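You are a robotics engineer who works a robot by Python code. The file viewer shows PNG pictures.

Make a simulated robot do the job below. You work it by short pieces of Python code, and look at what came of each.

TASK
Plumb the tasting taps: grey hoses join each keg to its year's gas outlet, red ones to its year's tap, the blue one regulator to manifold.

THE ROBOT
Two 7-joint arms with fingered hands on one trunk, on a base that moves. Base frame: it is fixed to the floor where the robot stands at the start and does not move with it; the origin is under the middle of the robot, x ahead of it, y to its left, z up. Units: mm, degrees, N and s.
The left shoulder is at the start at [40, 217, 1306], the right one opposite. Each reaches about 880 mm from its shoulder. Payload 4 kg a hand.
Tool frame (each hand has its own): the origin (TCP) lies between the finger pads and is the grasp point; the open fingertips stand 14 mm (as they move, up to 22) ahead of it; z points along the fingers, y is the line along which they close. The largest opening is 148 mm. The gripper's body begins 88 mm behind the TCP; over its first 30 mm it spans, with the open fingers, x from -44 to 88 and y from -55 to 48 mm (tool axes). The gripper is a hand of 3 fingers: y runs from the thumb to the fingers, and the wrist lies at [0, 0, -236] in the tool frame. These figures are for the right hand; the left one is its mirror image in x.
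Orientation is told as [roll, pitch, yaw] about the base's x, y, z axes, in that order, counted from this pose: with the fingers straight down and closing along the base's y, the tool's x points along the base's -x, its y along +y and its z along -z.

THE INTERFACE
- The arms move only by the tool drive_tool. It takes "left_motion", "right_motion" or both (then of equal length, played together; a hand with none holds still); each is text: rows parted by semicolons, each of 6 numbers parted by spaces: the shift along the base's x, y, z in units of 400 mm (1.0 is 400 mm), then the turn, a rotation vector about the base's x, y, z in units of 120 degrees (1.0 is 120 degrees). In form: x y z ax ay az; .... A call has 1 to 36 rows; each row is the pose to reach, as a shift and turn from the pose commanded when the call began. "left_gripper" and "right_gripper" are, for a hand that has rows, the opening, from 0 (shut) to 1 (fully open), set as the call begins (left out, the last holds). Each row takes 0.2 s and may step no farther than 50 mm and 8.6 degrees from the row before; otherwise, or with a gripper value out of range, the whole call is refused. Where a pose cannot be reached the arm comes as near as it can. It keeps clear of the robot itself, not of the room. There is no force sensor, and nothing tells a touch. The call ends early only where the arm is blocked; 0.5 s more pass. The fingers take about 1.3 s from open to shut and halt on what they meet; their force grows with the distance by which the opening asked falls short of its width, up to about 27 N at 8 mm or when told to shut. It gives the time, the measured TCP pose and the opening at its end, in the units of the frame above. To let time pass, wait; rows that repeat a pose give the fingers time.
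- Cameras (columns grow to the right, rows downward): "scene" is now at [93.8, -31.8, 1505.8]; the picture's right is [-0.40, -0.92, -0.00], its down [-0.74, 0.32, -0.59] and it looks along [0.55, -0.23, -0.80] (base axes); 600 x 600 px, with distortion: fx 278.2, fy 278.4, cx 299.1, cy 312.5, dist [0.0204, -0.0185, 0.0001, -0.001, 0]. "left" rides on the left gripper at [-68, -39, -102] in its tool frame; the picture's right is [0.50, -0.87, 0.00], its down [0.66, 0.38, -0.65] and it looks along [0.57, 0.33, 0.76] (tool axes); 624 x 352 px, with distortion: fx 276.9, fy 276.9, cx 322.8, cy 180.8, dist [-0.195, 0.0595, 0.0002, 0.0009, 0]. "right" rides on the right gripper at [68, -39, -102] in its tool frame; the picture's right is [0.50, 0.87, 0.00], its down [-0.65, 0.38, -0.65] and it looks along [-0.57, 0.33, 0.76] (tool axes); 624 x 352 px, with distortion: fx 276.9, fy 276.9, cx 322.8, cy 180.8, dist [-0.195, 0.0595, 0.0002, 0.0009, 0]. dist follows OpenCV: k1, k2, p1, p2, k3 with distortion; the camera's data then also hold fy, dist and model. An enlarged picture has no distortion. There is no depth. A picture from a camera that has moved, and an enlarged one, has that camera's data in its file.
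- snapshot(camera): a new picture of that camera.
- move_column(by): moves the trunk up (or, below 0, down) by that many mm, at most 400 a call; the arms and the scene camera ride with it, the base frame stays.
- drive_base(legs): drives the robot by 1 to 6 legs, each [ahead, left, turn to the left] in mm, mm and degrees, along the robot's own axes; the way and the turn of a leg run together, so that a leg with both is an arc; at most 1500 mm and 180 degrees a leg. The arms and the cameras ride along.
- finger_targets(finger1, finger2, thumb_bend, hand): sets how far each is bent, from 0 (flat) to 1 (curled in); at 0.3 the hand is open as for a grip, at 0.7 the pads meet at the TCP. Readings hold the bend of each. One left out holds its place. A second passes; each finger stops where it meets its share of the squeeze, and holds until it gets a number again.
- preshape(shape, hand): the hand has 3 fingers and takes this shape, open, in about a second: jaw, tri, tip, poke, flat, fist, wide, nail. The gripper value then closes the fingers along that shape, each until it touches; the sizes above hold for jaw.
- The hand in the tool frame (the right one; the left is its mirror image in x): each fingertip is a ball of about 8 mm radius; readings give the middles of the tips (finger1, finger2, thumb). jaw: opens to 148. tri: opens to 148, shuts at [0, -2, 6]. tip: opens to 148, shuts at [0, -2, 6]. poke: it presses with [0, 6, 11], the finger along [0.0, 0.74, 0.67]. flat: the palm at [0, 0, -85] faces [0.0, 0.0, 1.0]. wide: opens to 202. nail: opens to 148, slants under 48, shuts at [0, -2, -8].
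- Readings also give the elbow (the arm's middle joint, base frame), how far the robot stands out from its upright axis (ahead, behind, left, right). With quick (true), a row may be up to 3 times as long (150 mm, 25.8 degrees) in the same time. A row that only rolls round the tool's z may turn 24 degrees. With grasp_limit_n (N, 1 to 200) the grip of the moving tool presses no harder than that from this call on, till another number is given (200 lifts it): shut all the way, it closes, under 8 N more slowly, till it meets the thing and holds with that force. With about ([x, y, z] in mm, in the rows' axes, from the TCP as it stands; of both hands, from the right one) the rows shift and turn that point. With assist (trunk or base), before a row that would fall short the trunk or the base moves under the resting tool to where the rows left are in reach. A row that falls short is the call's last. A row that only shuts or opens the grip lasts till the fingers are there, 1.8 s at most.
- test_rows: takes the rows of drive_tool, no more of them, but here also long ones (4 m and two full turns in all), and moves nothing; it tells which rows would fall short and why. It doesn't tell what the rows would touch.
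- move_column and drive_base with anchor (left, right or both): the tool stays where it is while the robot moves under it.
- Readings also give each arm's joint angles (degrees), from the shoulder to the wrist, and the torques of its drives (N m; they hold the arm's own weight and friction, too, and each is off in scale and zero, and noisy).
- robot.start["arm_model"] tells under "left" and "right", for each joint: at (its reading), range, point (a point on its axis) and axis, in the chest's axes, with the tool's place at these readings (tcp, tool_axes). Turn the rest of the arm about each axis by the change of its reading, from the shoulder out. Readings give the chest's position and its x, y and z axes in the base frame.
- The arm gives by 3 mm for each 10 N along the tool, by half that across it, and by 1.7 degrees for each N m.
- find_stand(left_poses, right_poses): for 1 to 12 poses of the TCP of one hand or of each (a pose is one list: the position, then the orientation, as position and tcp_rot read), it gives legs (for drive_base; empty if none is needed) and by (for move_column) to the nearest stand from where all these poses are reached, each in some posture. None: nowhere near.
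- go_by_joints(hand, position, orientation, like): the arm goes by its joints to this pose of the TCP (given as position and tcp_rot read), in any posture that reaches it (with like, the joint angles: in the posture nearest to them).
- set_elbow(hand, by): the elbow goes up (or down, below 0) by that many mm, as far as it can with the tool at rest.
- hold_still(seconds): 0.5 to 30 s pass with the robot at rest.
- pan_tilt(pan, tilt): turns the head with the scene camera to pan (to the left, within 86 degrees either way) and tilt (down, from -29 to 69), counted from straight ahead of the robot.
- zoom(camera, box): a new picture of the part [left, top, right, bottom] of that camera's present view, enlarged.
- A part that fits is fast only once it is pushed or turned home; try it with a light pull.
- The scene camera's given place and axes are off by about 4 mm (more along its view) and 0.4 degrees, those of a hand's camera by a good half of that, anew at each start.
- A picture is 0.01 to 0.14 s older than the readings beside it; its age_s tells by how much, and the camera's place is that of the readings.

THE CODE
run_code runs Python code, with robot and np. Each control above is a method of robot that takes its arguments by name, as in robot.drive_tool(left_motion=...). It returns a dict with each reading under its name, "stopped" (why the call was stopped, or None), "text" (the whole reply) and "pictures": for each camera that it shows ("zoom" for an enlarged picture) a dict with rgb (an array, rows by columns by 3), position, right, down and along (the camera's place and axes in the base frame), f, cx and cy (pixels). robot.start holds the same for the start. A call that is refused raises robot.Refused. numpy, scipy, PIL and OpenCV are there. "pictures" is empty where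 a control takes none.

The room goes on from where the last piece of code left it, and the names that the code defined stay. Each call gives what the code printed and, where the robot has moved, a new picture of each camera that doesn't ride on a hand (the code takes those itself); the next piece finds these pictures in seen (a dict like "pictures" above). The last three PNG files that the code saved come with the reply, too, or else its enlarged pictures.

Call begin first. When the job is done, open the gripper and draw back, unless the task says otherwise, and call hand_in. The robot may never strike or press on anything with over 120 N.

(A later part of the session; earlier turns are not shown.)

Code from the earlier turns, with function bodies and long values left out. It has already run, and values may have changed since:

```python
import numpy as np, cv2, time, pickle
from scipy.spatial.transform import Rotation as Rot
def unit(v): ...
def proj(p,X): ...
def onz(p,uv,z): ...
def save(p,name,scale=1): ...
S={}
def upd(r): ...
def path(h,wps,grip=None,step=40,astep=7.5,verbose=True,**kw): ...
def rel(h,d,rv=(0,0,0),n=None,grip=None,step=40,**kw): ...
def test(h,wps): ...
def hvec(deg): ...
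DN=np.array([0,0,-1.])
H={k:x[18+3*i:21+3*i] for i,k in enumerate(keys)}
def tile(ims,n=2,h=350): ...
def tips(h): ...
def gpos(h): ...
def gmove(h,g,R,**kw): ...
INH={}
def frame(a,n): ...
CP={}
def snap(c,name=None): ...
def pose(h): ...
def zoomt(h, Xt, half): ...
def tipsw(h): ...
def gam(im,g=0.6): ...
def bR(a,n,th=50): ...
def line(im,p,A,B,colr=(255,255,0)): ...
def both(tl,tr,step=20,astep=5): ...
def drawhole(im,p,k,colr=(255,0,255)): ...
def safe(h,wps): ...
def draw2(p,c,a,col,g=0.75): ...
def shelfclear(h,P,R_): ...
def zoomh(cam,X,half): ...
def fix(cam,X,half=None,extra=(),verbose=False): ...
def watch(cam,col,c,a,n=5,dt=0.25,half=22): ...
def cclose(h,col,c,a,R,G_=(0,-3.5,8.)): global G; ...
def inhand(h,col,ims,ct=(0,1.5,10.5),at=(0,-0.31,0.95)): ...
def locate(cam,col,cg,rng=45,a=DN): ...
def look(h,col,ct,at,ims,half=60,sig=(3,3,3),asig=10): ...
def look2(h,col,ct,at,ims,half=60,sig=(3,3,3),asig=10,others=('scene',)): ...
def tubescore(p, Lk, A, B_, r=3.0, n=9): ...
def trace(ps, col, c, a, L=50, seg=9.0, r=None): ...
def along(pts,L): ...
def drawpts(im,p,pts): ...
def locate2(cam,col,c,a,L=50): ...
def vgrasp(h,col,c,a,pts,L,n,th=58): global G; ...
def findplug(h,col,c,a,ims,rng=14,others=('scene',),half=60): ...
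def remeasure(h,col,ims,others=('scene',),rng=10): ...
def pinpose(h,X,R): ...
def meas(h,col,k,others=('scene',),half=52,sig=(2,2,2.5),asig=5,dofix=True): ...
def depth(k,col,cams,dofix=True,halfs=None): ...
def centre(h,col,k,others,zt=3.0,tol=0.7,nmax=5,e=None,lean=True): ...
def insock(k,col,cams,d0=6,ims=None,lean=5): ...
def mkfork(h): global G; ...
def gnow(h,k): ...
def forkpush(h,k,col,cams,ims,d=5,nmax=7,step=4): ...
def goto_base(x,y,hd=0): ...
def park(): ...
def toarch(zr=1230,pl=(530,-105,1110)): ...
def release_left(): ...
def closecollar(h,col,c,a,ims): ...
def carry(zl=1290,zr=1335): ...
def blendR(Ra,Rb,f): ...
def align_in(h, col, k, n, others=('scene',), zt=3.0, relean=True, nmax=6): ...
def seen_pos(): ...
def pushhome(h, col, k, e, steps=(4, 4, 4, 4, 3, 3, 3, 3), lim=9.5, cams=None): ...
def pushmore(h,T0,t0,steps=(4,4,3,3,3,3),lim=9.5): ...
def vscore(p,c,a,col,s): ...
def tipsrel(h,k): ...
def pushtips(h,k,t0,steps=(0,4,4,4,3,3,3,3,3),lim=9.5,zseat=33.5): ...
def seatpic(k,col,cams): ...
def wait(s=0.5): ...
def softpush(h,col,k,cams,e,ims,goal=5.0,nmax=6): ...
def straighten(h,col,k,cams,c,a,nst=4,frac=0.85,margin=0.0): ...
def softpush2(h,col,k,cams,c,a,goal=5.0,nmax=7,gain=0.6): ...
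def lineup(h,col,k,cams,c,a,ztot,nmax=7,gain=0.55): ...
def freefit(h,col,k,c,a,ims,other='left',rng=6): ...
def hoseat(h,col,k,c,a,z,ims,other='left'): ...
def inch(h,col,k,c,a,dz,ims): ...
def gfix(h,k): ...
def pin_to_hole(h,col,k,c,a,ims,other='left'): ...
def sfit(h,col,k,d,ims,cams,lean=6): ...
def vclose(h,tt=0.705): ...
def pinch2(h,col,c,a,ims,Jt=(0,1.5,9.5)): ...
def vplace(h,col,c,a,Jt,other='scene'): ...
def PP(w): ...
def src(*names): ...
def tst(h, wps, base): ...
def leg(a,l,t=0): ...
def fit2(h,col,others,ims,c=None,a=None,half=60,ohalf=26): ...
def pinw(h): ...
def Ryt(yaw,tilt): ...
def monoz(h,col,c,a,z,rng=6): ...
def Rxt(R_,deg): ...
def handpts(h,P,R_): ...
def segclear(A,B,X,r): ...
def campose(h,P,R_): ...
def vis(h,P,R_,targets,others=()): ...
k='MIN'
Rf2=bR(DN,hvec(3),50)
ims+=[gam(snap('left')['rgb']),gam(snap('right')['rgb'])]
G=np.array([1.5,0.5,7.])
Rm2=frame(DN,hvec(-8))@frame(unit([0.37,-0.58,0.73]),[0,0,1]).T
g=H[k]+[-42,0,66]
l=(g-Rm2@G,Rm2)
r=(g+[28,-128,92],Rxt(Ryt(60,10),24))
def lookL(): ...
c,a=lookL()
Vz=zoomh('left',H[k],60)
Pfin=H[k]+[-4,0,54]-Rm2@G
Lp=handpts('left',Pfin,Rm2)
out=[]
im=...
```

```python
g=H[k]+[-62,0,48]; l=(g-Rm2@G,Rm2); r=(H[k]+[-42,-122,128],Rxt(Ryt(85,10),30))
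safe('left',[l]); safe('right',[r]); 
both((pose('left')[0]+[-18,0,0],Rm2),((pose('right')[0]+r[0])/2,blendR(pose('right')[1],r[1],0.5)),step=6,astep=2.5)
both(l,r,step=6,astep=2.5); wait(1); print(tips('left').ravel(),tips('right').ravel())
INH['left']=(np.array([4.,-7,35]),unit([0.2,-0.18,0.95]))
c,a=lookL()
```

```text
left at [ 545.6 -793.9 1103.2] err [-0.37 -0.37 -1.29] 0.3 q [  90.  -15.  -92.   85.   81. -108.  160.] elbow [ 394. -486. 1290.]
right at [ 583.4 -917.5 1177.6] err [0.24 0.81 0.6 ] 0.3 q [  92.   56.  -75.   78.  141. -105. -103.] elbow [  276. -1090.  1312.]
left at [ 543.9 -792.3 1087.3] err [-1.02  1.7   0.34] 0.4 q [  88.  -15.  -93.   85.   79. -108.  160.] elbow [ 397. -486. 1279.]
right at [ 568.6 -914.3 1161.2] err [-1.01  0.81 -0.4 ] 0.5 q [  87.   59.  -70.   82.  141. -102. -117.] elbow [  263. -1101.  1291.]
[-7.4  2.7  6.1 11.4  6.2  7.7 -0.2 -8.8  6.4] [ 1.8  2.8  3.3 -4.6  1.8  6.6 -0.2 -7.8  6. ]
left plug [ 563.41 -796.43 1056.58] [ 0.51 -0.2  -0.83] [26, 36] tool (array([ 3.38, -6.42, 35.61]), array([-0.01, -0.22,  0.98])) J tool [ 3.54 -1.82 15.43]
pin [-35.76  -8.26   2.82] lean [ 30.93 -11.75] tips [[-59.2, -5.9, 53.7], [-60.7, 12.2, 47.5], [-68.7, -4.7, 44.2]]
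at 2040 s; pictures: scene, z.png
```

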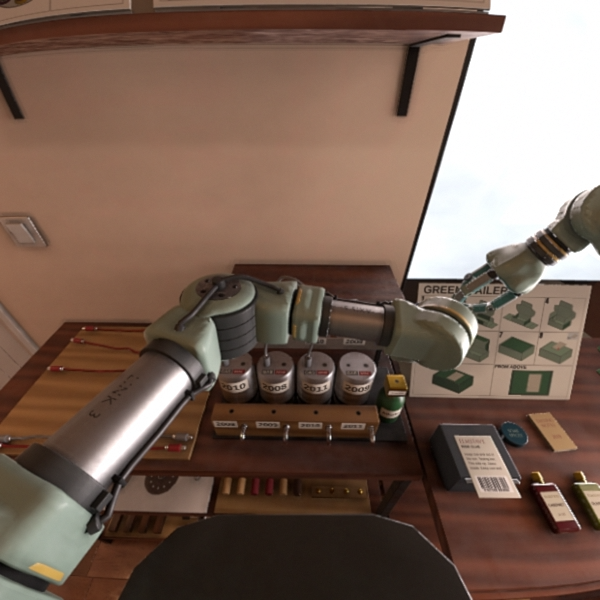

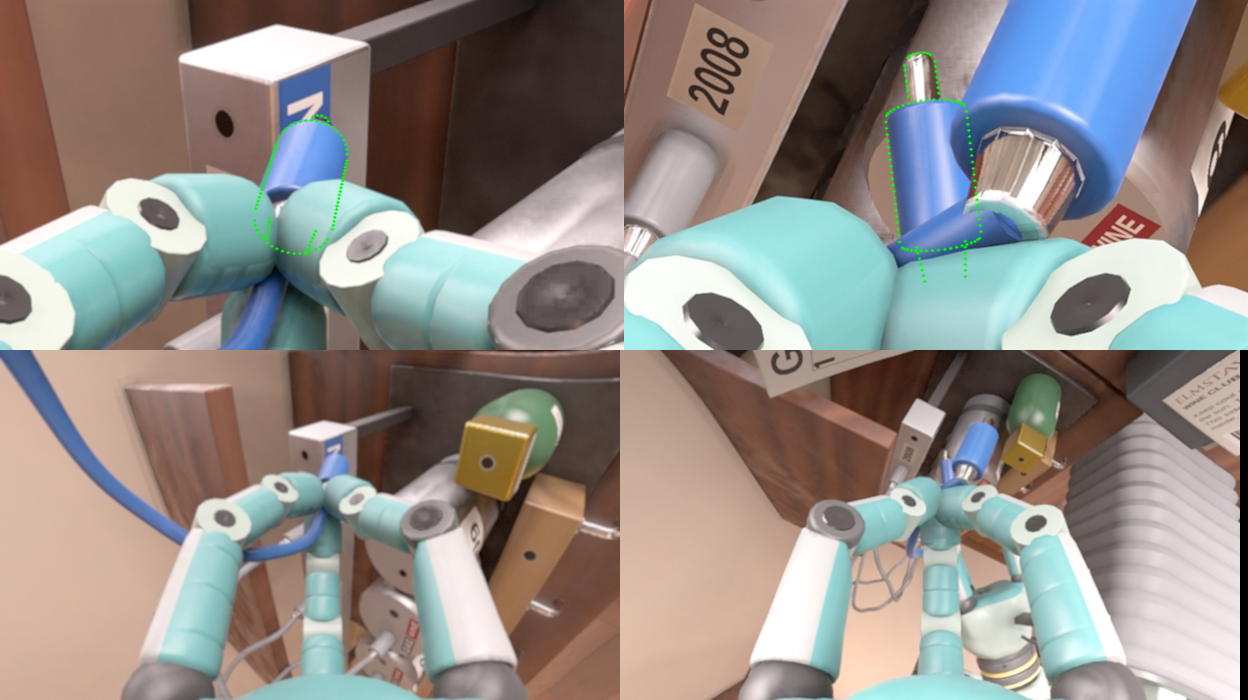

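```python
for gx,gz in ((-58,41),(-48,41),(-38,45),(-28,48)):
    gmove('left',H[k]+[gx,4,gz],Rm2,step=4,verbose=False); wait(0.5); print(gx,tips('left').ravel(),S['left_joint torques'][:4])
INH['left']=(np.array([8.,-12,31]),unit([0.25,-0.5,0.83]))
c,a=lookL()
```

```text
-58 [-7.4  2.7  6.1 11.4  6.2  7.7 -0.2 -8.8  6.4] [15.4, -1.18, 6.36, 2.94]
-48 [-7.4  2.7  6.1 11.4  6.2  7.7 -0.2 -8.8  6.4] [15.71, -0.72, 6.79, 1.93]
-38 [-7.4  2.7  6.1 11.4  6.2  7.7 -0.2 -8.8  6.4] [15.88, -0.86, 6.54, 2.22]
-28 [-7.4  2.7  6.1 11.   5.5  8.4 -0.2 -8.8  6.4] [15.83, -0.62, 6.72, 2.26]
left plug [ 588.64 -797.48 1053.98] [ 0.04 -0.28 -0.96] [33, 47] tool (array([  4.13, -16.58,  28.96]), array([ 0.1 , -0.65,  0.75])) J tool [ 2.11 -3.08 13.41]
pin [-22.12 -11.1   -2.85] lean [  2.01 -16.14] tips [[-22.1, -3.8, 52.4], [-23.6, 13.6, 45.6], [-31.7, -2.5, 42.9]]
at 2046 s; pictures: scene, z.png
```

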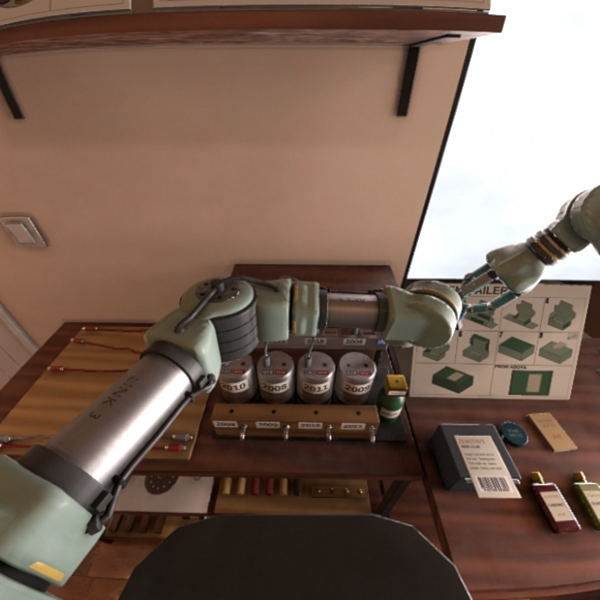

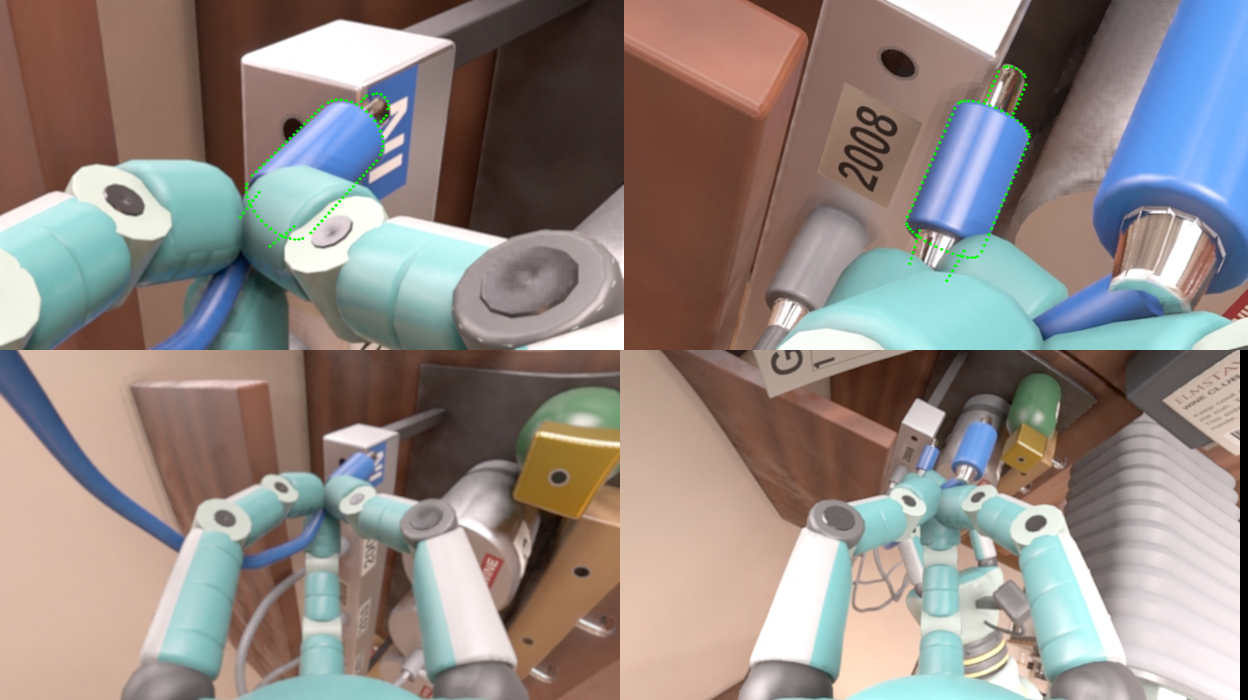

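```python
gmove('left',H[k]+[-19,4,46],Rm2,step=3,verbose=False); wait(1.0); print(tips('left').ravel())
gmove('left',H[k]+[-52,4,46],Rm2,step=4,verbose=False); wait(1.5); print(tips('left').ravel())
c,a=lookL()
```

```text
[-7.4  2.7  6.1 10.6  7.   7.5 -1.  -8.   6. ]
[-7.4  2.7  6.1 10.6  7.   7.5 -1.  -8.   6. ]
left plug [ 571.88 -795.2  1052.78] [ 0.43 -0.26 -0.87] [30, 49] tool (array([ 2.42, -8.98, 34.79]), array([-0.03, -0.33,  0.94])) J tool [ 2.96 -2.13 15.26]
pin [-29.37  -8.33  -1.79] lean [ 25.32 -14.92] tips [[-48.7, -3.0, 50.4], [-49.8, 14.8, 45.2], [-57.8, -2.1, 41.9]]
at 2053 s; pictures: scene, z.png
```

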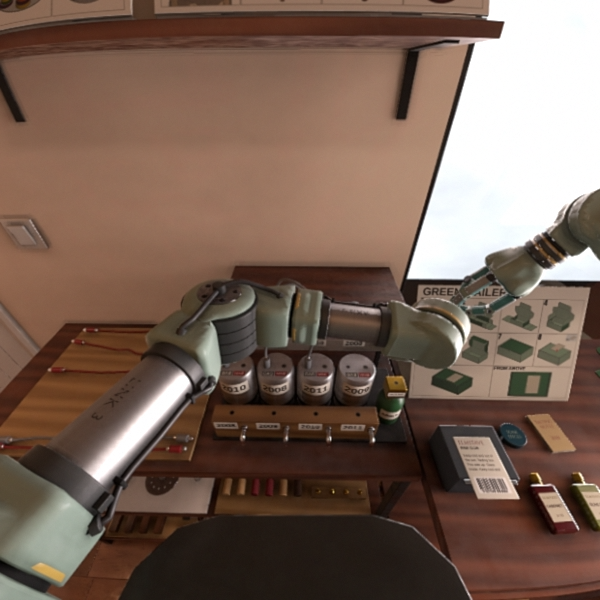

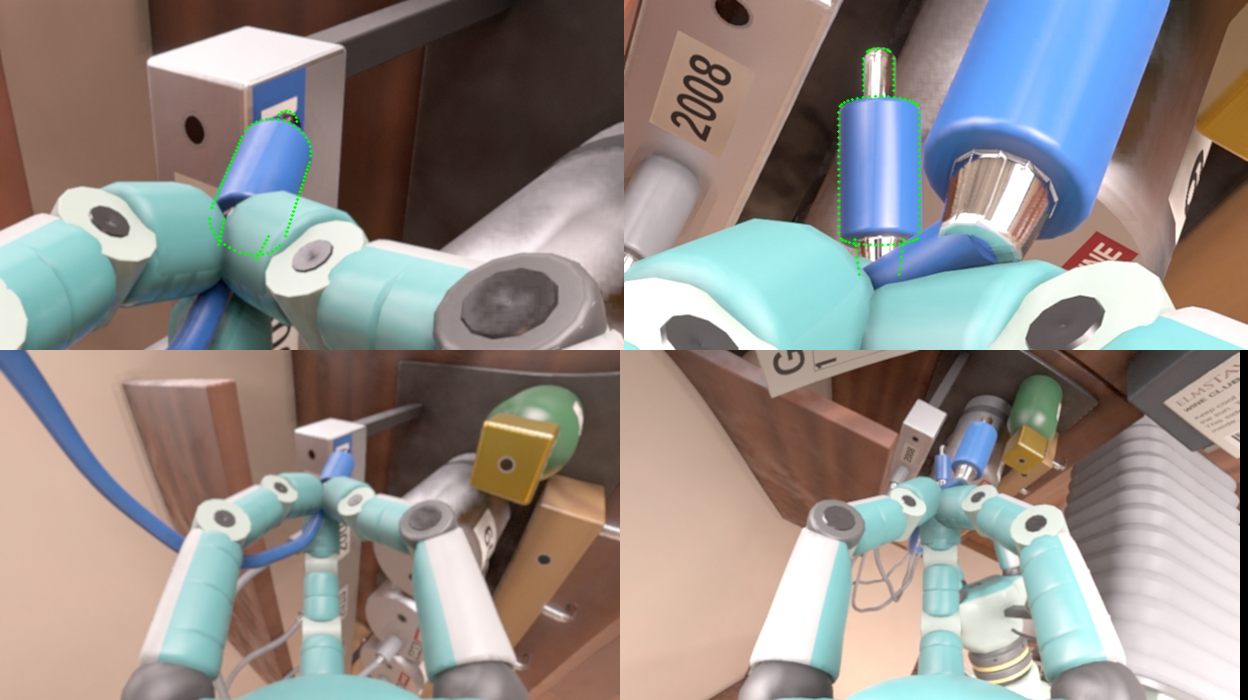

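```python
Rf3=bR(DN,hvec(6),50)
gmove('left',H[k]+[-52,2,60],blendR(Rm2,Rf3,0.5),step=5,astep=2.5,verbose=False)
l=pinpose('left',H[k]+[-14,0,9],Rf3); r=(H[k]+[-34,-122,130],Rxt(Ryt(88,10),30)); safe('left',[l]); both(l,r,step=5,astep=2.5); wait(1); print(tips('left').ravel())
c,a=lookL()
```

```text
left at [ 574.1 -797.1 1095.5] err [ 0.2   0.3  -2.16] 0.3 q [  90.  -23.  -93.   65.   86. -110.  130.] elbow [ 377. -535. 1294.]
right at [ 579.  -916.5 1165.2] err [ 1.39 -1.39  1.6 ] 0.2 q [  86.   58.  -70.   79.  140. -103. -120.] elbow [  272. -1095.  1293.]
[-7.9  3.8  6.1 10.9  6.   8.3 -1.  -8.   6. ]
left plug [ 599.63 -799.67 1069.77] [ 0.73 -0.18 -0.66] [30, 45] tool (array([-4.51,  2.27, 36.04]), array([-0.26,  0.11,  0.96])) J tool [ 0.87 -0.03 16.19]
pin [  5.61 -10.94  20.14] lean [ 46.62 -10.42] tips [[-29.6, -11.9, 60.1], [-28.6, 7.1, 59.8], [-39.4, -6.1, 52.6]]
at 2057 s; pictures: scene, z.png
```

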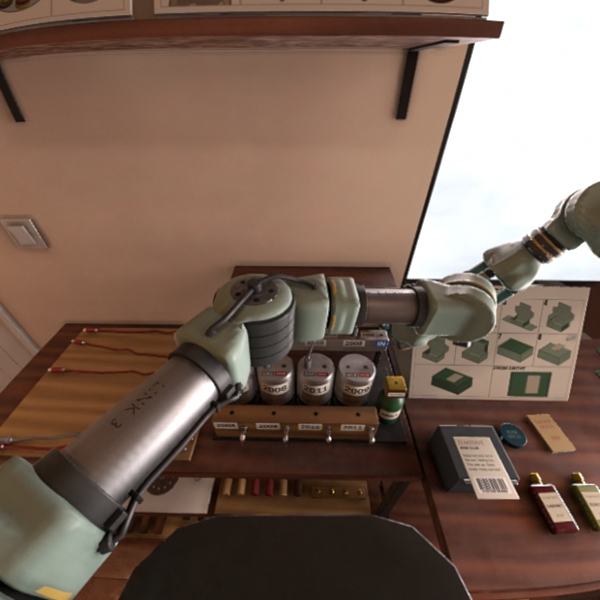

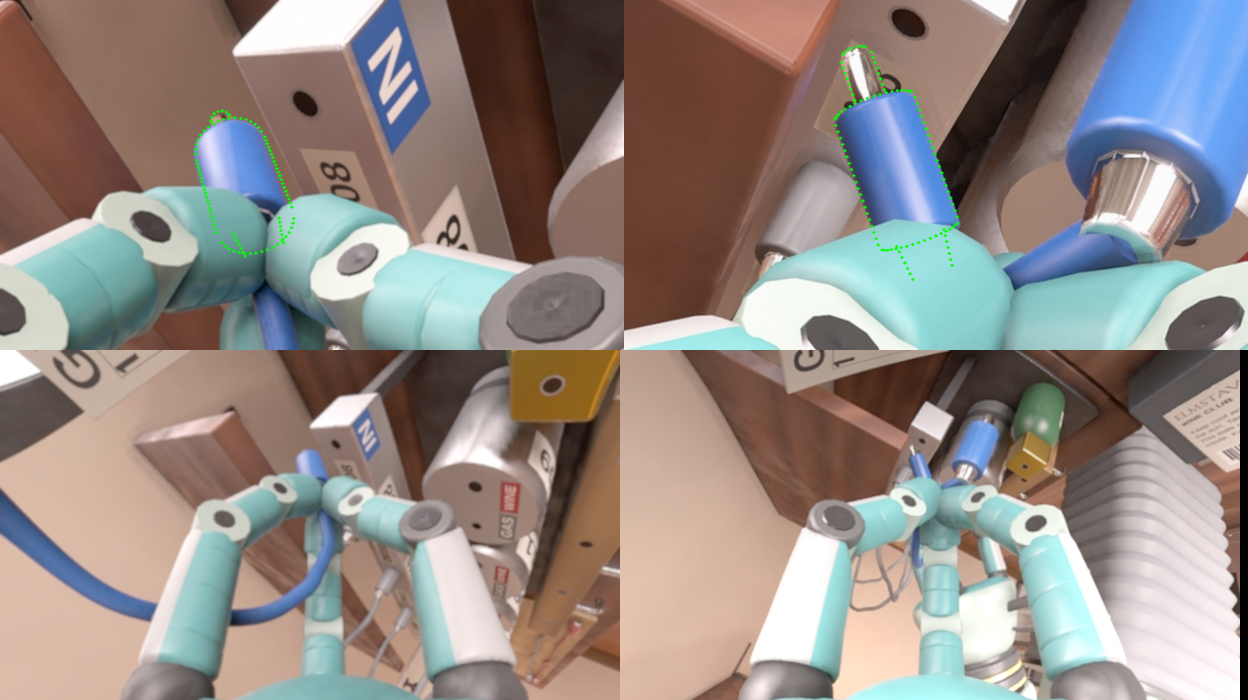

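```python
Rm3=blendR(Rm2,Rf3,0.5)
Pfin=H[k]+[-4,0,54]-Rm3@G; Lp=handpts('left',Pfin,Rm3); out=[]
for dx in (-5,10,25):
  for dy,dz in ((-115,185),(-100,197),(-85,206)):
    for yaw in (50,60,70,80,90,100):
      for tl in (20,28,36,44):
        P=H[k]+[dx,dy,dz]; R_=Rxt(Ryt(yaw,10),tl); own=(np.array([P+R_@[17,-3,14]+[0,0,-z] for z in (5,15,25,35)]),np.full(4,9.))
        v,uv=vis('right',P,R_,[H[k],H[k]+[0,0,14],H[k]+[0,0,30]],[Lp,own]); q=campose('right',P,R_)['position']
        xs=(q[0]-H[k][0])*63/(q[2]-H[k][2]); Xr,rr=handpts('right',P,R_)
        cl=(np.linalg.norm(Xr[:,None]-Lp[0][None],axis=2)-rr[:,None]-Lp[1][None]).min()
        if 12<uv[1]<330 and xs<3: out.append((min(v),dx,dy,dz,yaw,tl,v,uv,round(cl),round(xs)))
for dx in (-5,10,25):
    for o in sorted([o for o in out if o[1]==dx],key=lambda x:-x[0])[:5]: print(o)
```

```text
(3.1, -5, -85, 206, 50, 28, [13.1, 9.1, 3.1], array([350.,  21.]), 69, -9)
(3.0, -5, -100, 197, 60, 36, [13.2, 8.6, 3.0], array([354.,  14.]), 73, -6)
(1.9, -5, -85, 206, 60, 28, [11.1, 7.0, 1.9], array([354.,  26.]), 69, -6)
(1.1, -5, -100, 197, 70, 36, [11.3, 6.7, 1.1], array([359.,  21.]), 73, -2)
(0.5, -5, -115, 185, 80, 44, [10.9, 6.1, 0.5], array([367.,  18.]), 78, 1)
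(6.1, 10, -100, 197, 60, 36, [15.3, 11.2, 6.1], array([369.,  15.]), 80, -2)
(6.0, 10, -115, 185, 50, 28, [6.7, 6.0, 6.1], array([367.,  54.]), 84, -6)
(6.0, 10, -115, 185, 50, 36, [11.6, 8.5, 6.0], array([365.,  26.]), 85, -6)
(4.8, 10, -115, 185, 50, 20, [6.7, 7.0, 4.8], array([370.,  80.]), 83, -5)
(4.6, 10, -100, 197, 50, 28, [10.7, 8.0, 4.6], array([366.,  36.]), 80, -5)
(8.0, 25, -115, 185, 60, 36, [13.0, 10.6, 8.0], array([381.,  35.]), 90, 2)
(7.6, 25, -115, 185, 50, 36, [17.2, 14.9, 7.6], array([379.,  24.]), 91, -2)
(6.5, 25, -115, 185, 60, 28, [8.9, 8.9, 6.5], array([379.,  62.]), 89, 2)
(6.4, 25, -115, 185, 50, 28, [13.5, 13.1, 6.4], array([381.,  52.]), 90, -2)
(6.2, 25, -100, 197, 60, 36, [19.1, 15.7, 6.2], array([383.,  16.]), 87, 2)
at 2057 s; pictures: none, as the robot has not moved
```

```python
g=H[k]+[-34,0,64]; l=(g-Rm3@G,Rm3); r=(H[k]+[16,-114,184],Rxt(Ryt(52,10),30)); safe('left',[l]); safe('right',[r])
both(l,r,step=5,astep=2.5); wait(1); print(tips('left').ravel(),tips('right').ravel())
INH['left']=(np.array([6.,-10,33]),unit([0.2,-0.35,0.9]))
c,a=lookL()
```

```text
left at [ 572.7 -795.1 1102.5] err [-0.24 -0.53 -0.35] 0.4 q [  89.  -18.  -92.   73.   83. -107.  141.] elbow [ 388. -509. 1298.]
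right at [ 625.5 -905.5 1217.7] err [-2.11  1.61  0.1 ] 0.3 q [  98.   48.  -78.   62.  147. -109.  -86.] elbow [  314. -1053.  1340.]
[-7.9  3.8  6.1 10.9  4.3  7.  -1.  -8.   6. ] [ 1.8  2.8  3.3 -4.6  1.8  6.6 -0.2 -7.8  6. ]
left plug [ 595.11 -793.64 1073.58] [ 0.61  0.07 -0.79] [21, 45] tool (array([ 3.07, -1.89, 36.61]), array([ 0.1 , -0.03,  0.99])) J tool [ 1.06 -1.26 16.01]
pin [-1.77  1.2  20.85] lean [37.46  4.11] tips [[-30.0, -9.2, 68.7], [-32.6, 9.1, 64.9], [-40.1, -5.6, 60.1]]
at 2064 s; pictures: scene, z.png
```

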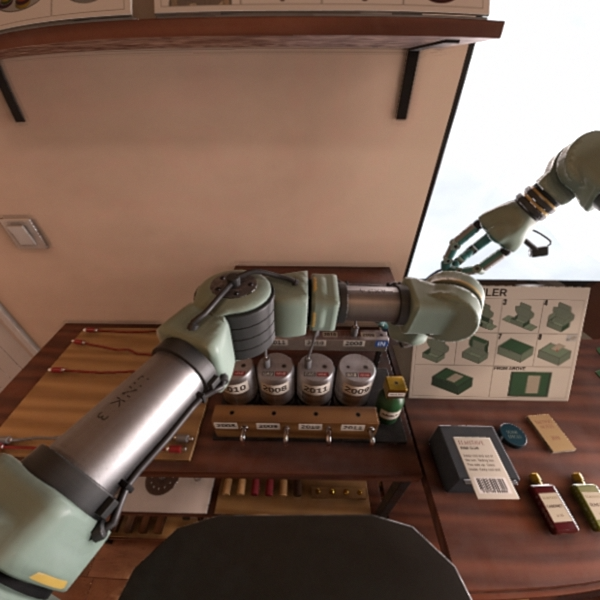

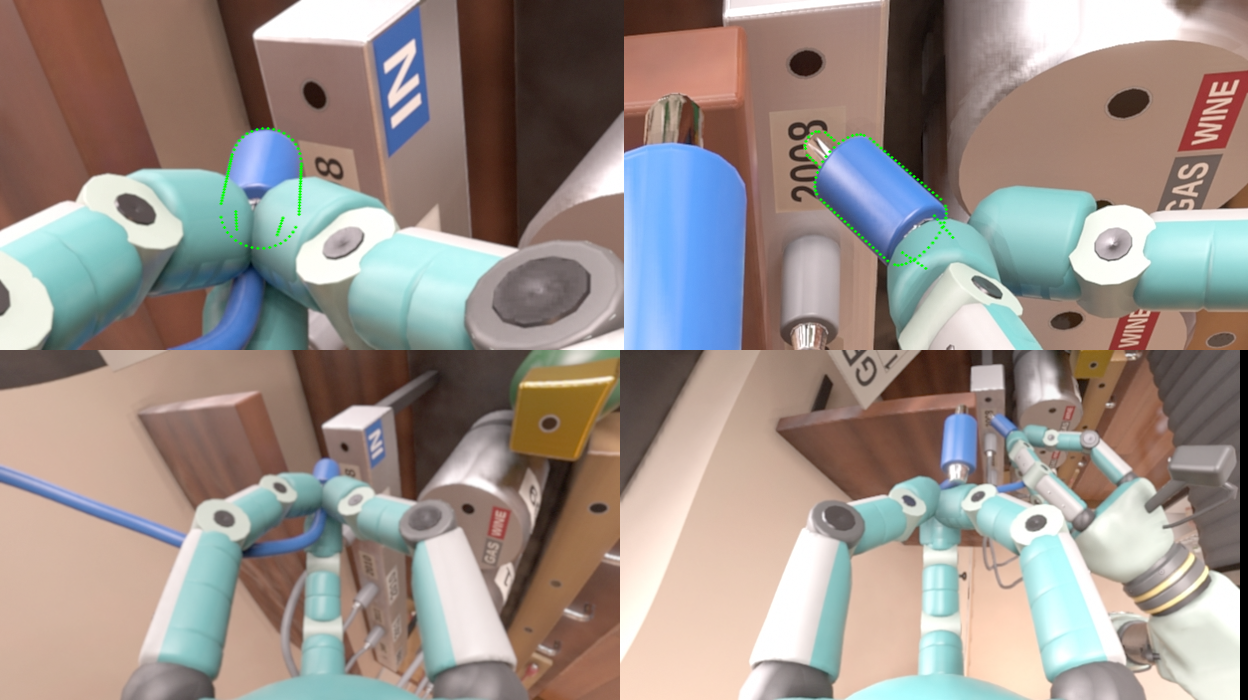

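```python
def RL(th): return Rot.from_euler('y',th-48.5,degrees=True).as_matrix()@Rm3
print(np.degrees(np.arcsin(-Rm3[2,2])))
for th in (60,65,70,74):
    R_=RL(th); P=pinpose('left',H[k]+[0,0,-2],R_)[0]; print(th,np.degrees(np.arcsin((R_@INH['left'][1])[:2])).round(1),'shelf',round(shelfclear('left',P,R_),1),test('left',[(P+[-10,0,10],R_),(P,R_)])[:30])
l=pinpose('left',H[k]+[-10,0,9],RL(69)); safe('left',[l]); path('left',[l],step=5,astep=2.5); wait(1); print(tips('left').ravel(),tips('right').ravel())
c,a=lookL()
```

```text
49.00920113029722
60 [26.2  3.9] shelf 16.1 every row is in reach
left fin
65 [21.2  3.9] shelf 10.4 every row is in reach
left fin
70 [16.3  3.9] shelf 4.7 left hand would fall short: ro
74 [12.3  3.9] shelf 0.3 left hand would fall short: ro
left at [ 582.  -795.8 1099.8] rpy [ 19.6  -6.8 -75.9] err [-2.08  0.81 -1.1 ] 0.6 gap 0.2
[-7.9  3.8  6.1 10.9  4.3  7.  -1.  -8.   6. ] [ 1.8  2.8  3.3 -4.6  1.8  6.6 -0.2 -7.8  6. ]
left plug [ 594.45 -798.92 1067.55] [ 0.38  0.37 -0.85] [41, 24] tool (array([-0.91, -2.26, 34.97]), array([0.36, 0.16, 0.92])) J tool [-8.35 -5.63 15.94]
pin [-7.85  3.12 13.48] lean [22.63 21.66] tips [[-20.2, -10.3, 63.8], [-24.0, 7.9, 60.9], [-32.6, -6.8, 59.1]]
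at 2068 s; pictures: scene, z.png
```

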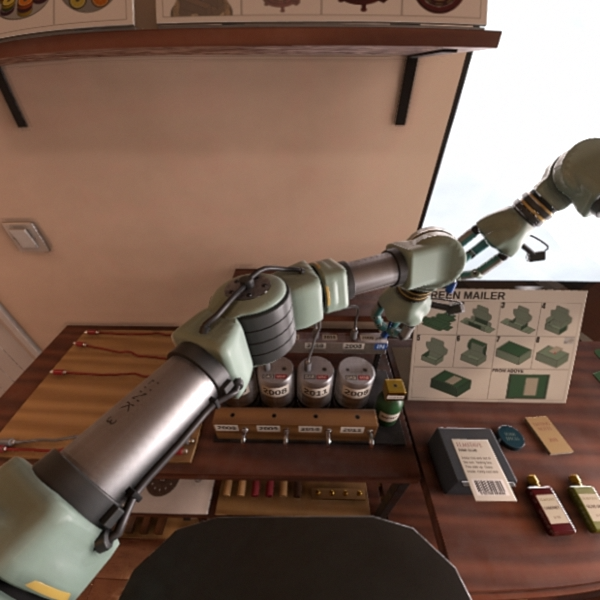

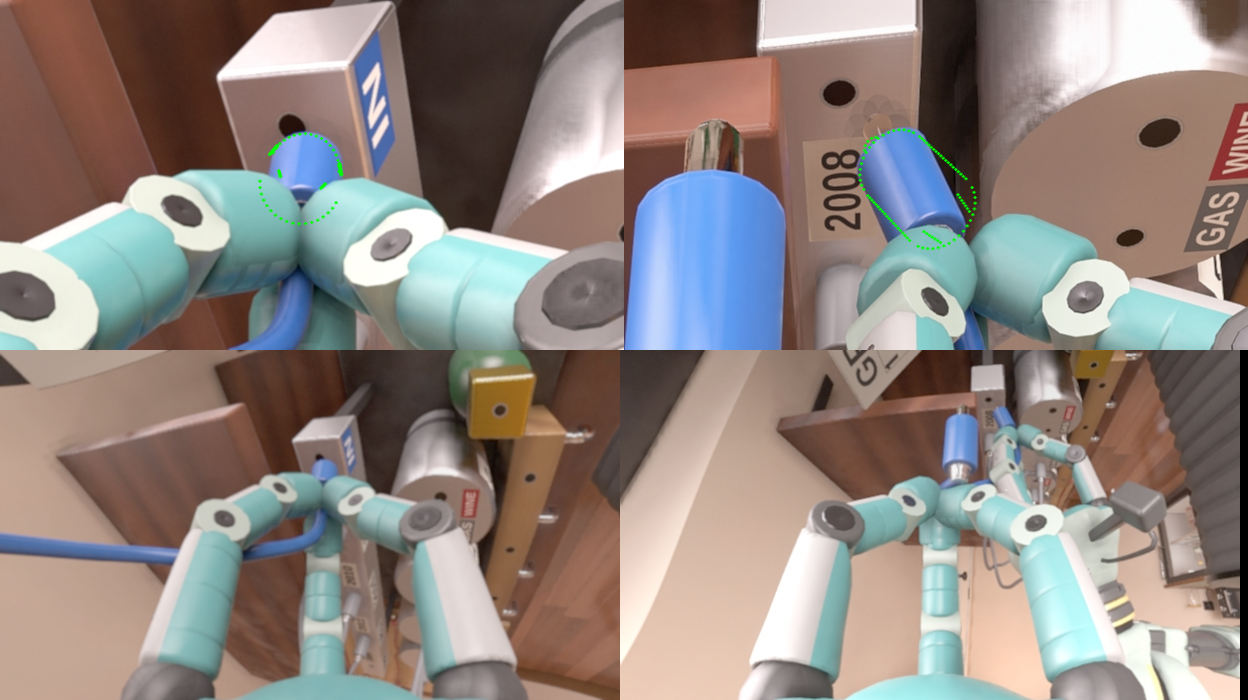

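```python
def fitJ(h,col,k,others,ims,Jt=None,at=None,sJ=1.5,sA=9,half=50,oh=24,dofix=True,wJ=1.0):
    if dofix:
        fix(h,H[k]+[-10,0,0],110)
        for o in others: fix(o,H[k]+[-20,0,0],45 if o=='scene' else 90)
    ct,a0=INH[h]; at=a0 if at is None else unit(at); Jt=ct-20.7*a0 if Jt is None else np.array(Jt,float)
    V=zoomt(h,Jt+24*at,half); P,R_=V['tcp']; J0=P+R_@Jt; a0=R_@at
    ps=[V]+[zoomh(o,J0+26*a0,15 if o=='scene' else oh) for o in others]; e1=unit(np.cross(a0,[0.3,1,0.1])); e2=np.cross(a0,e1)
    def ca(x): a=unit(a0+e1*np.tan(np.radians(x[3]))+e2*np.tan(np.radians(x[4]))); return J0+x[:3]+20.7*a,a
    def sc(x,s): c,a=ca(x); return sum(vscore(p,c,a,col,s) for p in ps)-wJ*(x[:3]@x[:3])/sJ**2
    rng=np.random.default_rng(1); x=np.zeros(5); sd=np.array([sJ]*3+[sA]*2)
    for s,m in ((1.0,1),(0.9,.8),(0.7,.6),(0.5,.4),(0.5,.3),(0.35,.22),(0.3,.15),(0.25,.1)):
        C=[x]+[x+sd*m*rng.normal(size=5) for _ in range(70)]; x=C[int(np.argmax([sc(y,s) for y in C]))]
    c,a=ca(x); INH[h]=(R_.T@(c-P),R_.T@a); CP[h]=(P,R_,list(S[h+'_position'])); e=c+24.2*a-H[k]
    print('pin',e.round(1),'lean',np.degrees(np.arcsin(a[:2])).round(1),'J',(c-20.7*a-H[k]).round(1),'Jt',(R_.T@(c-20.7*a-P)).round(1),'at',INH[h][1].round(2),[round(float(vscore(p,c,a,col,0.3))) for p in ps],'tq',S[h+'_joint torques'][0],tips(h).ravel())
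    ims[:]=[drawhole(draw2(p,c,a,col),p,k) for p in ps]; return e,a
ims=[]; e,a=fitJ('left','blue',k,['right'],ims,Jt=(1.2,-1.3,15.8),at=(0.1,-0.05,1)); save(tile(ims,2),'z.png')
print(S['left_joint angles'],S['trunk travel left (down, up)'])
for th in (62,64,66,68):
    R_=RL(th); P=pinpose('left',H[k]+[0,0,-2],R_)[0]; print(th,round(shelfclear('left',P,R_),1),test('left',[(P+[-3,0,6],R_),(P,R_),(P+[10,0,-4],RL(52))])[:130])
```

```text
pin [-7.9 -0.   9.4] lean [19.9  4. ] J [-23.3  -3.1  51.5] Jt [ 1.2 -1.2 16.4] at [0.09 0.01 1.  ] [21, 43] tq 16.33 [-7.9  3.8  6.1 10.9  4.3  7.  -1.  -8.   6. ]
[89.1, -22.5, -83.7, 49.4, 98.3, -104.0, 119.4] [-478.0, 28.0]
62 15.6 every row is in reach
left fingertips at the last pose, as now bent (base frame): [[603.0, -802.0, 1083.0], [600.0, -784.0, 1079.0
64 13.3 every row is in reach
left fingertips at the last pose, as now bent (base frame): [[604.0, -802.0, 1084.0], [602.0, -784.0, 1080.0
66 11.1 every row is in reach
left fingertips at the last pose, as now bent (base frame): [[606.0, -802.0, 1084.0], [604.0, -784.0, 1081.0
68 8.8 left hand would fall short: row 2 (row 2: joint 2 at its end (1 is at the shoulder); short by 7.0 mm and 0.0 degrees; another post
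at 2068 s; pictures: scene, z.png
```

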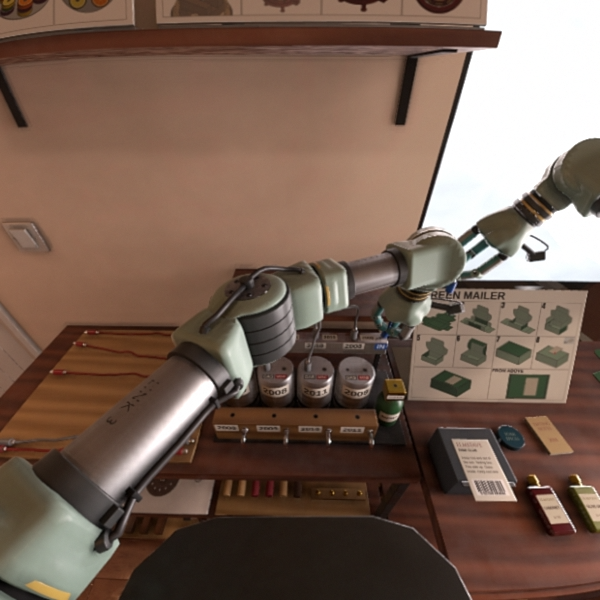

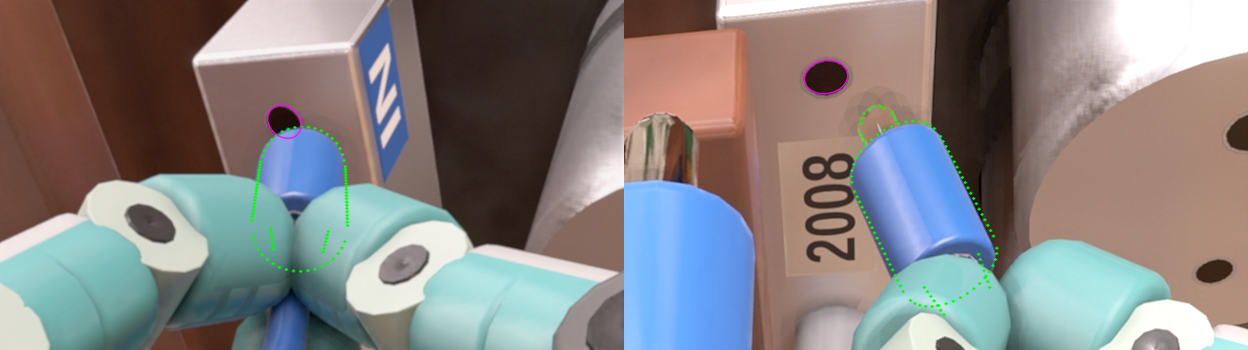

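```python
rel('left',[-12,0,6],n=4); Pl,Rl_=pose('left'); Pr,Rr_=pose('right')
r=upd(robot.drive_base(legs=[[0,0,-8]],anchor='both')); print(S['robot x, y, heading'],r.get('stopped'),pose('left')[0]-Pl,pose('right')[0]-Pr,S['left_joint angles'])
wait(0.5)
l=pinpose('left',H[k]+[-4,0,5],RL(72)); print(shelfclear('left',*l),shelfclear('left',*pinpose('left',H[k]+[0,0,-3],RL(72))))
safe('left',[l,pinpose('left',H[k]+[0,0,-3],RL(72))]); both(l,(Pr,Rr_),step=5,astep=2); wait(0.7)
e,a=fitJ('left','blue',k,['right'],ims,Jt=(1.2,-1.3,16.2)); save(tile(ims,2),'z.png')
```

```text
[12.6, -582.5, -7.8] None [-1.5 -0.4 -0.7] [0.5 1.6 1.1] [90.4, -10.3, -85.6, 65.2, 103.1, -109.4, 133.2]
9.946726412523645 3.9924836046952894
left at [ 592.2 -796.1 1097.6] err [1.   0.95 0.02] 0.2 q [  89.  -13.  -83.   54.  103. -108.  124.] elbow [ 414. -531. 1308.]
right at [ 625.8 -907.3 1216.7] err [ 0.3 -1.3 -1.1] 0.0 q [  96.   34.  -76.   50.  146. -111.  -92.] elbow [  308. -1027.  1346.]
pin [-1.7 -1.7  5.3] lean [17.9  1.4] J [-15.5  -2.8  48.1] Jt [ 2.1 -1.1 16.2] at [0.04 0.02 1.  ] [21, 43] tq 18.51 [-7.9  3.8  6.1 10.9  4.3  7.  -1.  -8.   6. ]
at 2076 s; pictures: scene, z.png
```

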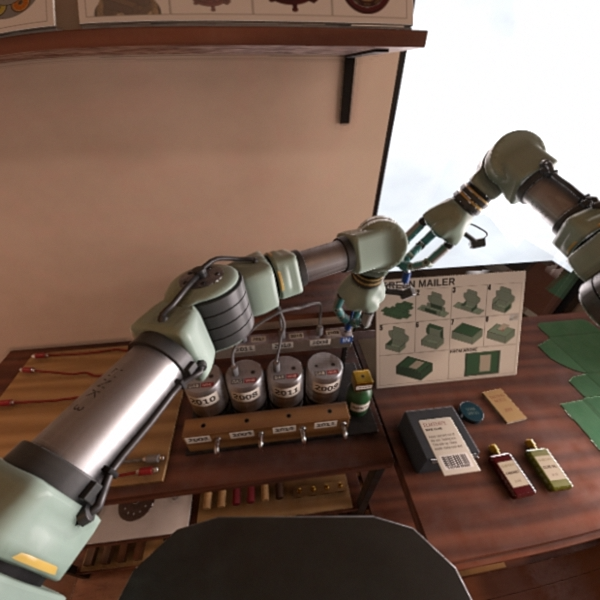

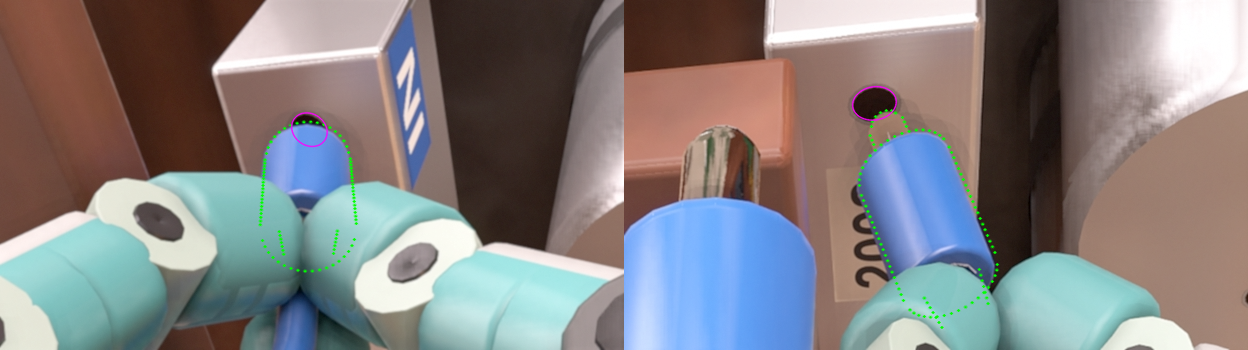

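```python
for i in range(4):
    e,a=fitJ('left','blue',k,['right','scene'],ims)
    tgt=np.array([-0.6,-0.1,2.2]); d=tgt-e
    if np.hypot(d[0],d[1])<0.7 and abs(d[2])<1.3: break
    rel('left',d*0.9,n=3); wait(0.6)
save(tile(ims,3),'z.png')
```

```text
pin [-1.6 -0.7  5. ] lean [17.9  3.2] J [-15.4  -3.2  47.6] Jt [ 1.7 -1.3 16.6] at [0.07 0.03 1.  ] [21, 43, 30] tq 18.51 [-7.9  3.8  6.1 10.9  4.3  7.  -1.  -8.   6. ]
pin [-1.4 -1.7  3.2] lean [17.3  1.3] J [-14.8  -2.7  46.1] Jt [ 2.4 -0.7 17. ] at [0.04 0.01 1.  ] [21, 44, 29] tq 17.86 [-7.9  3.8  6.1 10.9  4.3  7.  -1.  -8.   6. ]
pin [-1.3  0.1  2. ] lean [16.8  2.2] J [-14.3  -1.6  44.9] Jt [ 1.8 -0.7 16.9] at [0.06 0.   1.  ] [22, 45, 30] tq 18.34 [-7.9  3.8  6.1 10.9  4.3  7.  -1.  -8.   6. ]
pin [-1.2 -0.1  2.5] lean [16.6  2.6] J [-14.   -2.1  45.5] Jt [ 1.5 -0.6 16.8] at [0.06 0.   1.  ] [21, 45, 30] tq 18.06 [-7.9  3.8  6.1 10.9  4.3  7.  -1.  -8.   6. ]
at 2080 s; pictures: scene, z.png
```

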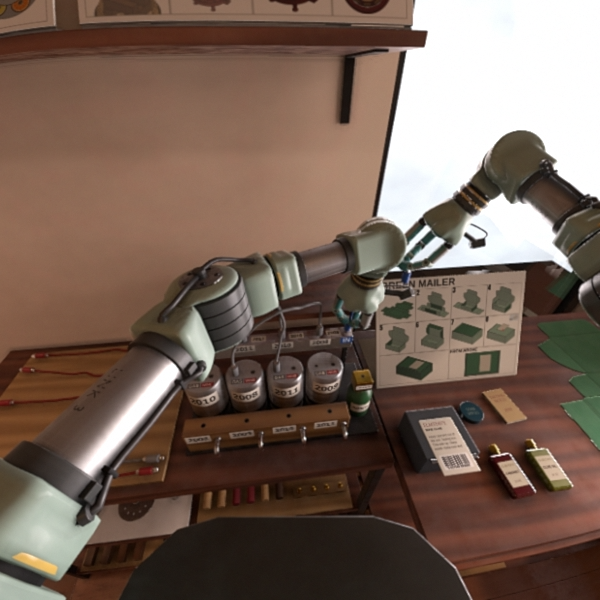

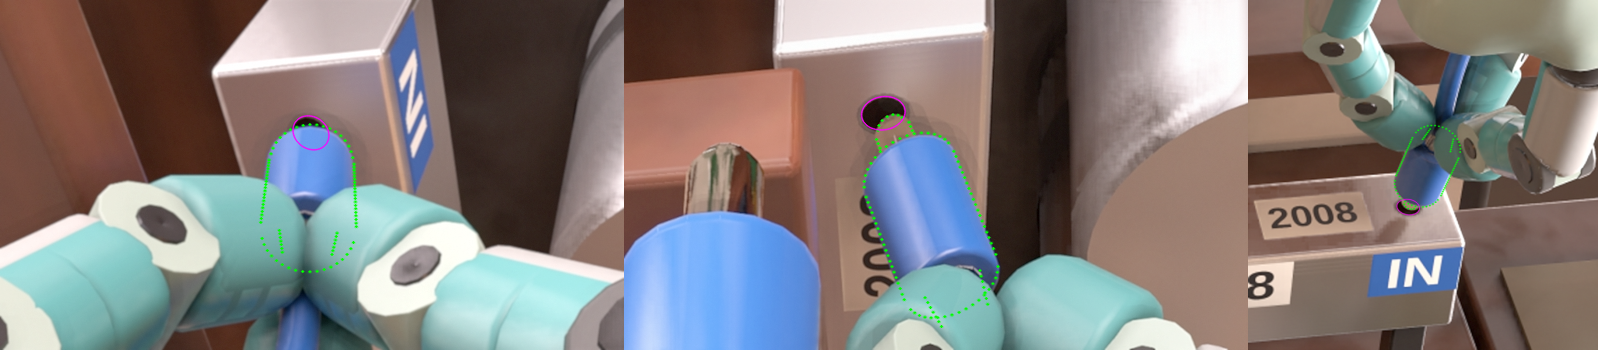

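```python
t0=18.1
rel('left',[1.2,0.1,-1.5],n=2); rel('left',[1.2,0.1,-4.0],n=3); wait(0.6)
e,a=fitJ('left','blue',k,['right','scene'],ims); save(tile(ims,3),'z.png'); print((tipsw('left')-H[k]).round(1).tolist(),shelfclear('left',*pose('left')))
```

```text
pin [ 0.5  0.2 -2. ] lean [16.   3.6] J [-11.9  -2.6  41.1] Jt [ 1.2 -1.3 16.4] at [ 0.08 -0.    1.  ] [22, 43, 28] tq 17.03 [-7.2  3.   5.7 10.8  4.7  7.3 -1.  -8.   6. ]
[[-9.1, -9.4, 53.2], [-11.5, 8.4, 50.5], [-20.6, -6.3, 49.2]] 3.943310036666917
at 2082 s; pictures: scene, z.png
```

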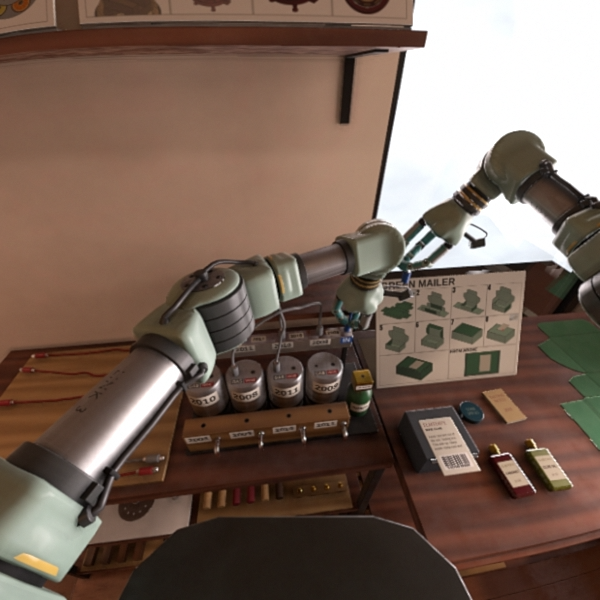

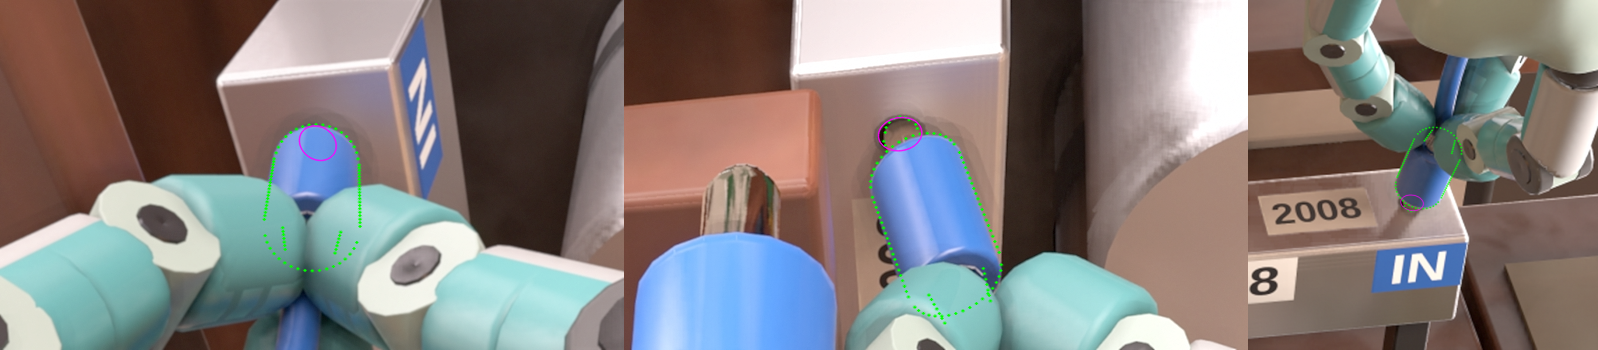

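```python
Jt=np.array([1.2,-1.3,16.4])
def Jpose(Jw,th): R_=RL(th); return (H[k]+np.array(Jw,float)-R_@Jt,R_)
plan=[((-8.5,-1.6,41.0),67),((-5,-0.8,40.5),62),((-2.5,0,39.5),57)]
for Jw,th in plan+[((-1.5,0,33),54)]: print(Jw,th,round(shelfclear('left',*Jpose(Jw,th)),1))
A_=[]
for Jw,th in plan[:2]:
    path('left',[Jpose(Jw,th)],step=2,astep=1.5,verbose=False); wait(0.6)
    P,R_=pose('left'); Jw_=P+R_@Jt; a0=unit(H[k]+[0.5,0,-3]-Jw_)
    e,a=fitJ('left','blue',k,['right','scene'],ims,Jt=Jt,at=R_.T@a0,sA=5); A_+=ims
save(tile(A_,3),'z.png')
```

```text
(-8.5, -1.6, 41.0) 67 3.0
(-5, -0.8, 40.5) 62 1.5
(-2.5, 0, 39.5) 57 1.0
(-1.5, 0, 33) 54 1.0
pin [ 1.7  0.5 -2.2] lean [15.4  2.2] J [-10.2  -1.2  41. ] Jt [ 1.  -2.6 15.5] at [ 0.08 -0.1   0.99] [26, 36, 26] tq 16.18 [-7.2  3.   5.7 10.8  4.7  7.3 -1.  -8.   6. ]
pin [ 0.6 -0.2 -2.5] lean [ 7.6 -0.4] J [-5.3  0.1 42. ] Jt [ 1.2  0.4 14. ] at [ 0.11 -0.32  0.94] [27, 38, 22] tq 16.4 [-8.3  3.9  5.9 10.8  4.7  7.3 -1.  -8.   6. ]
at 2086 s; pictures: scene, z.png
```

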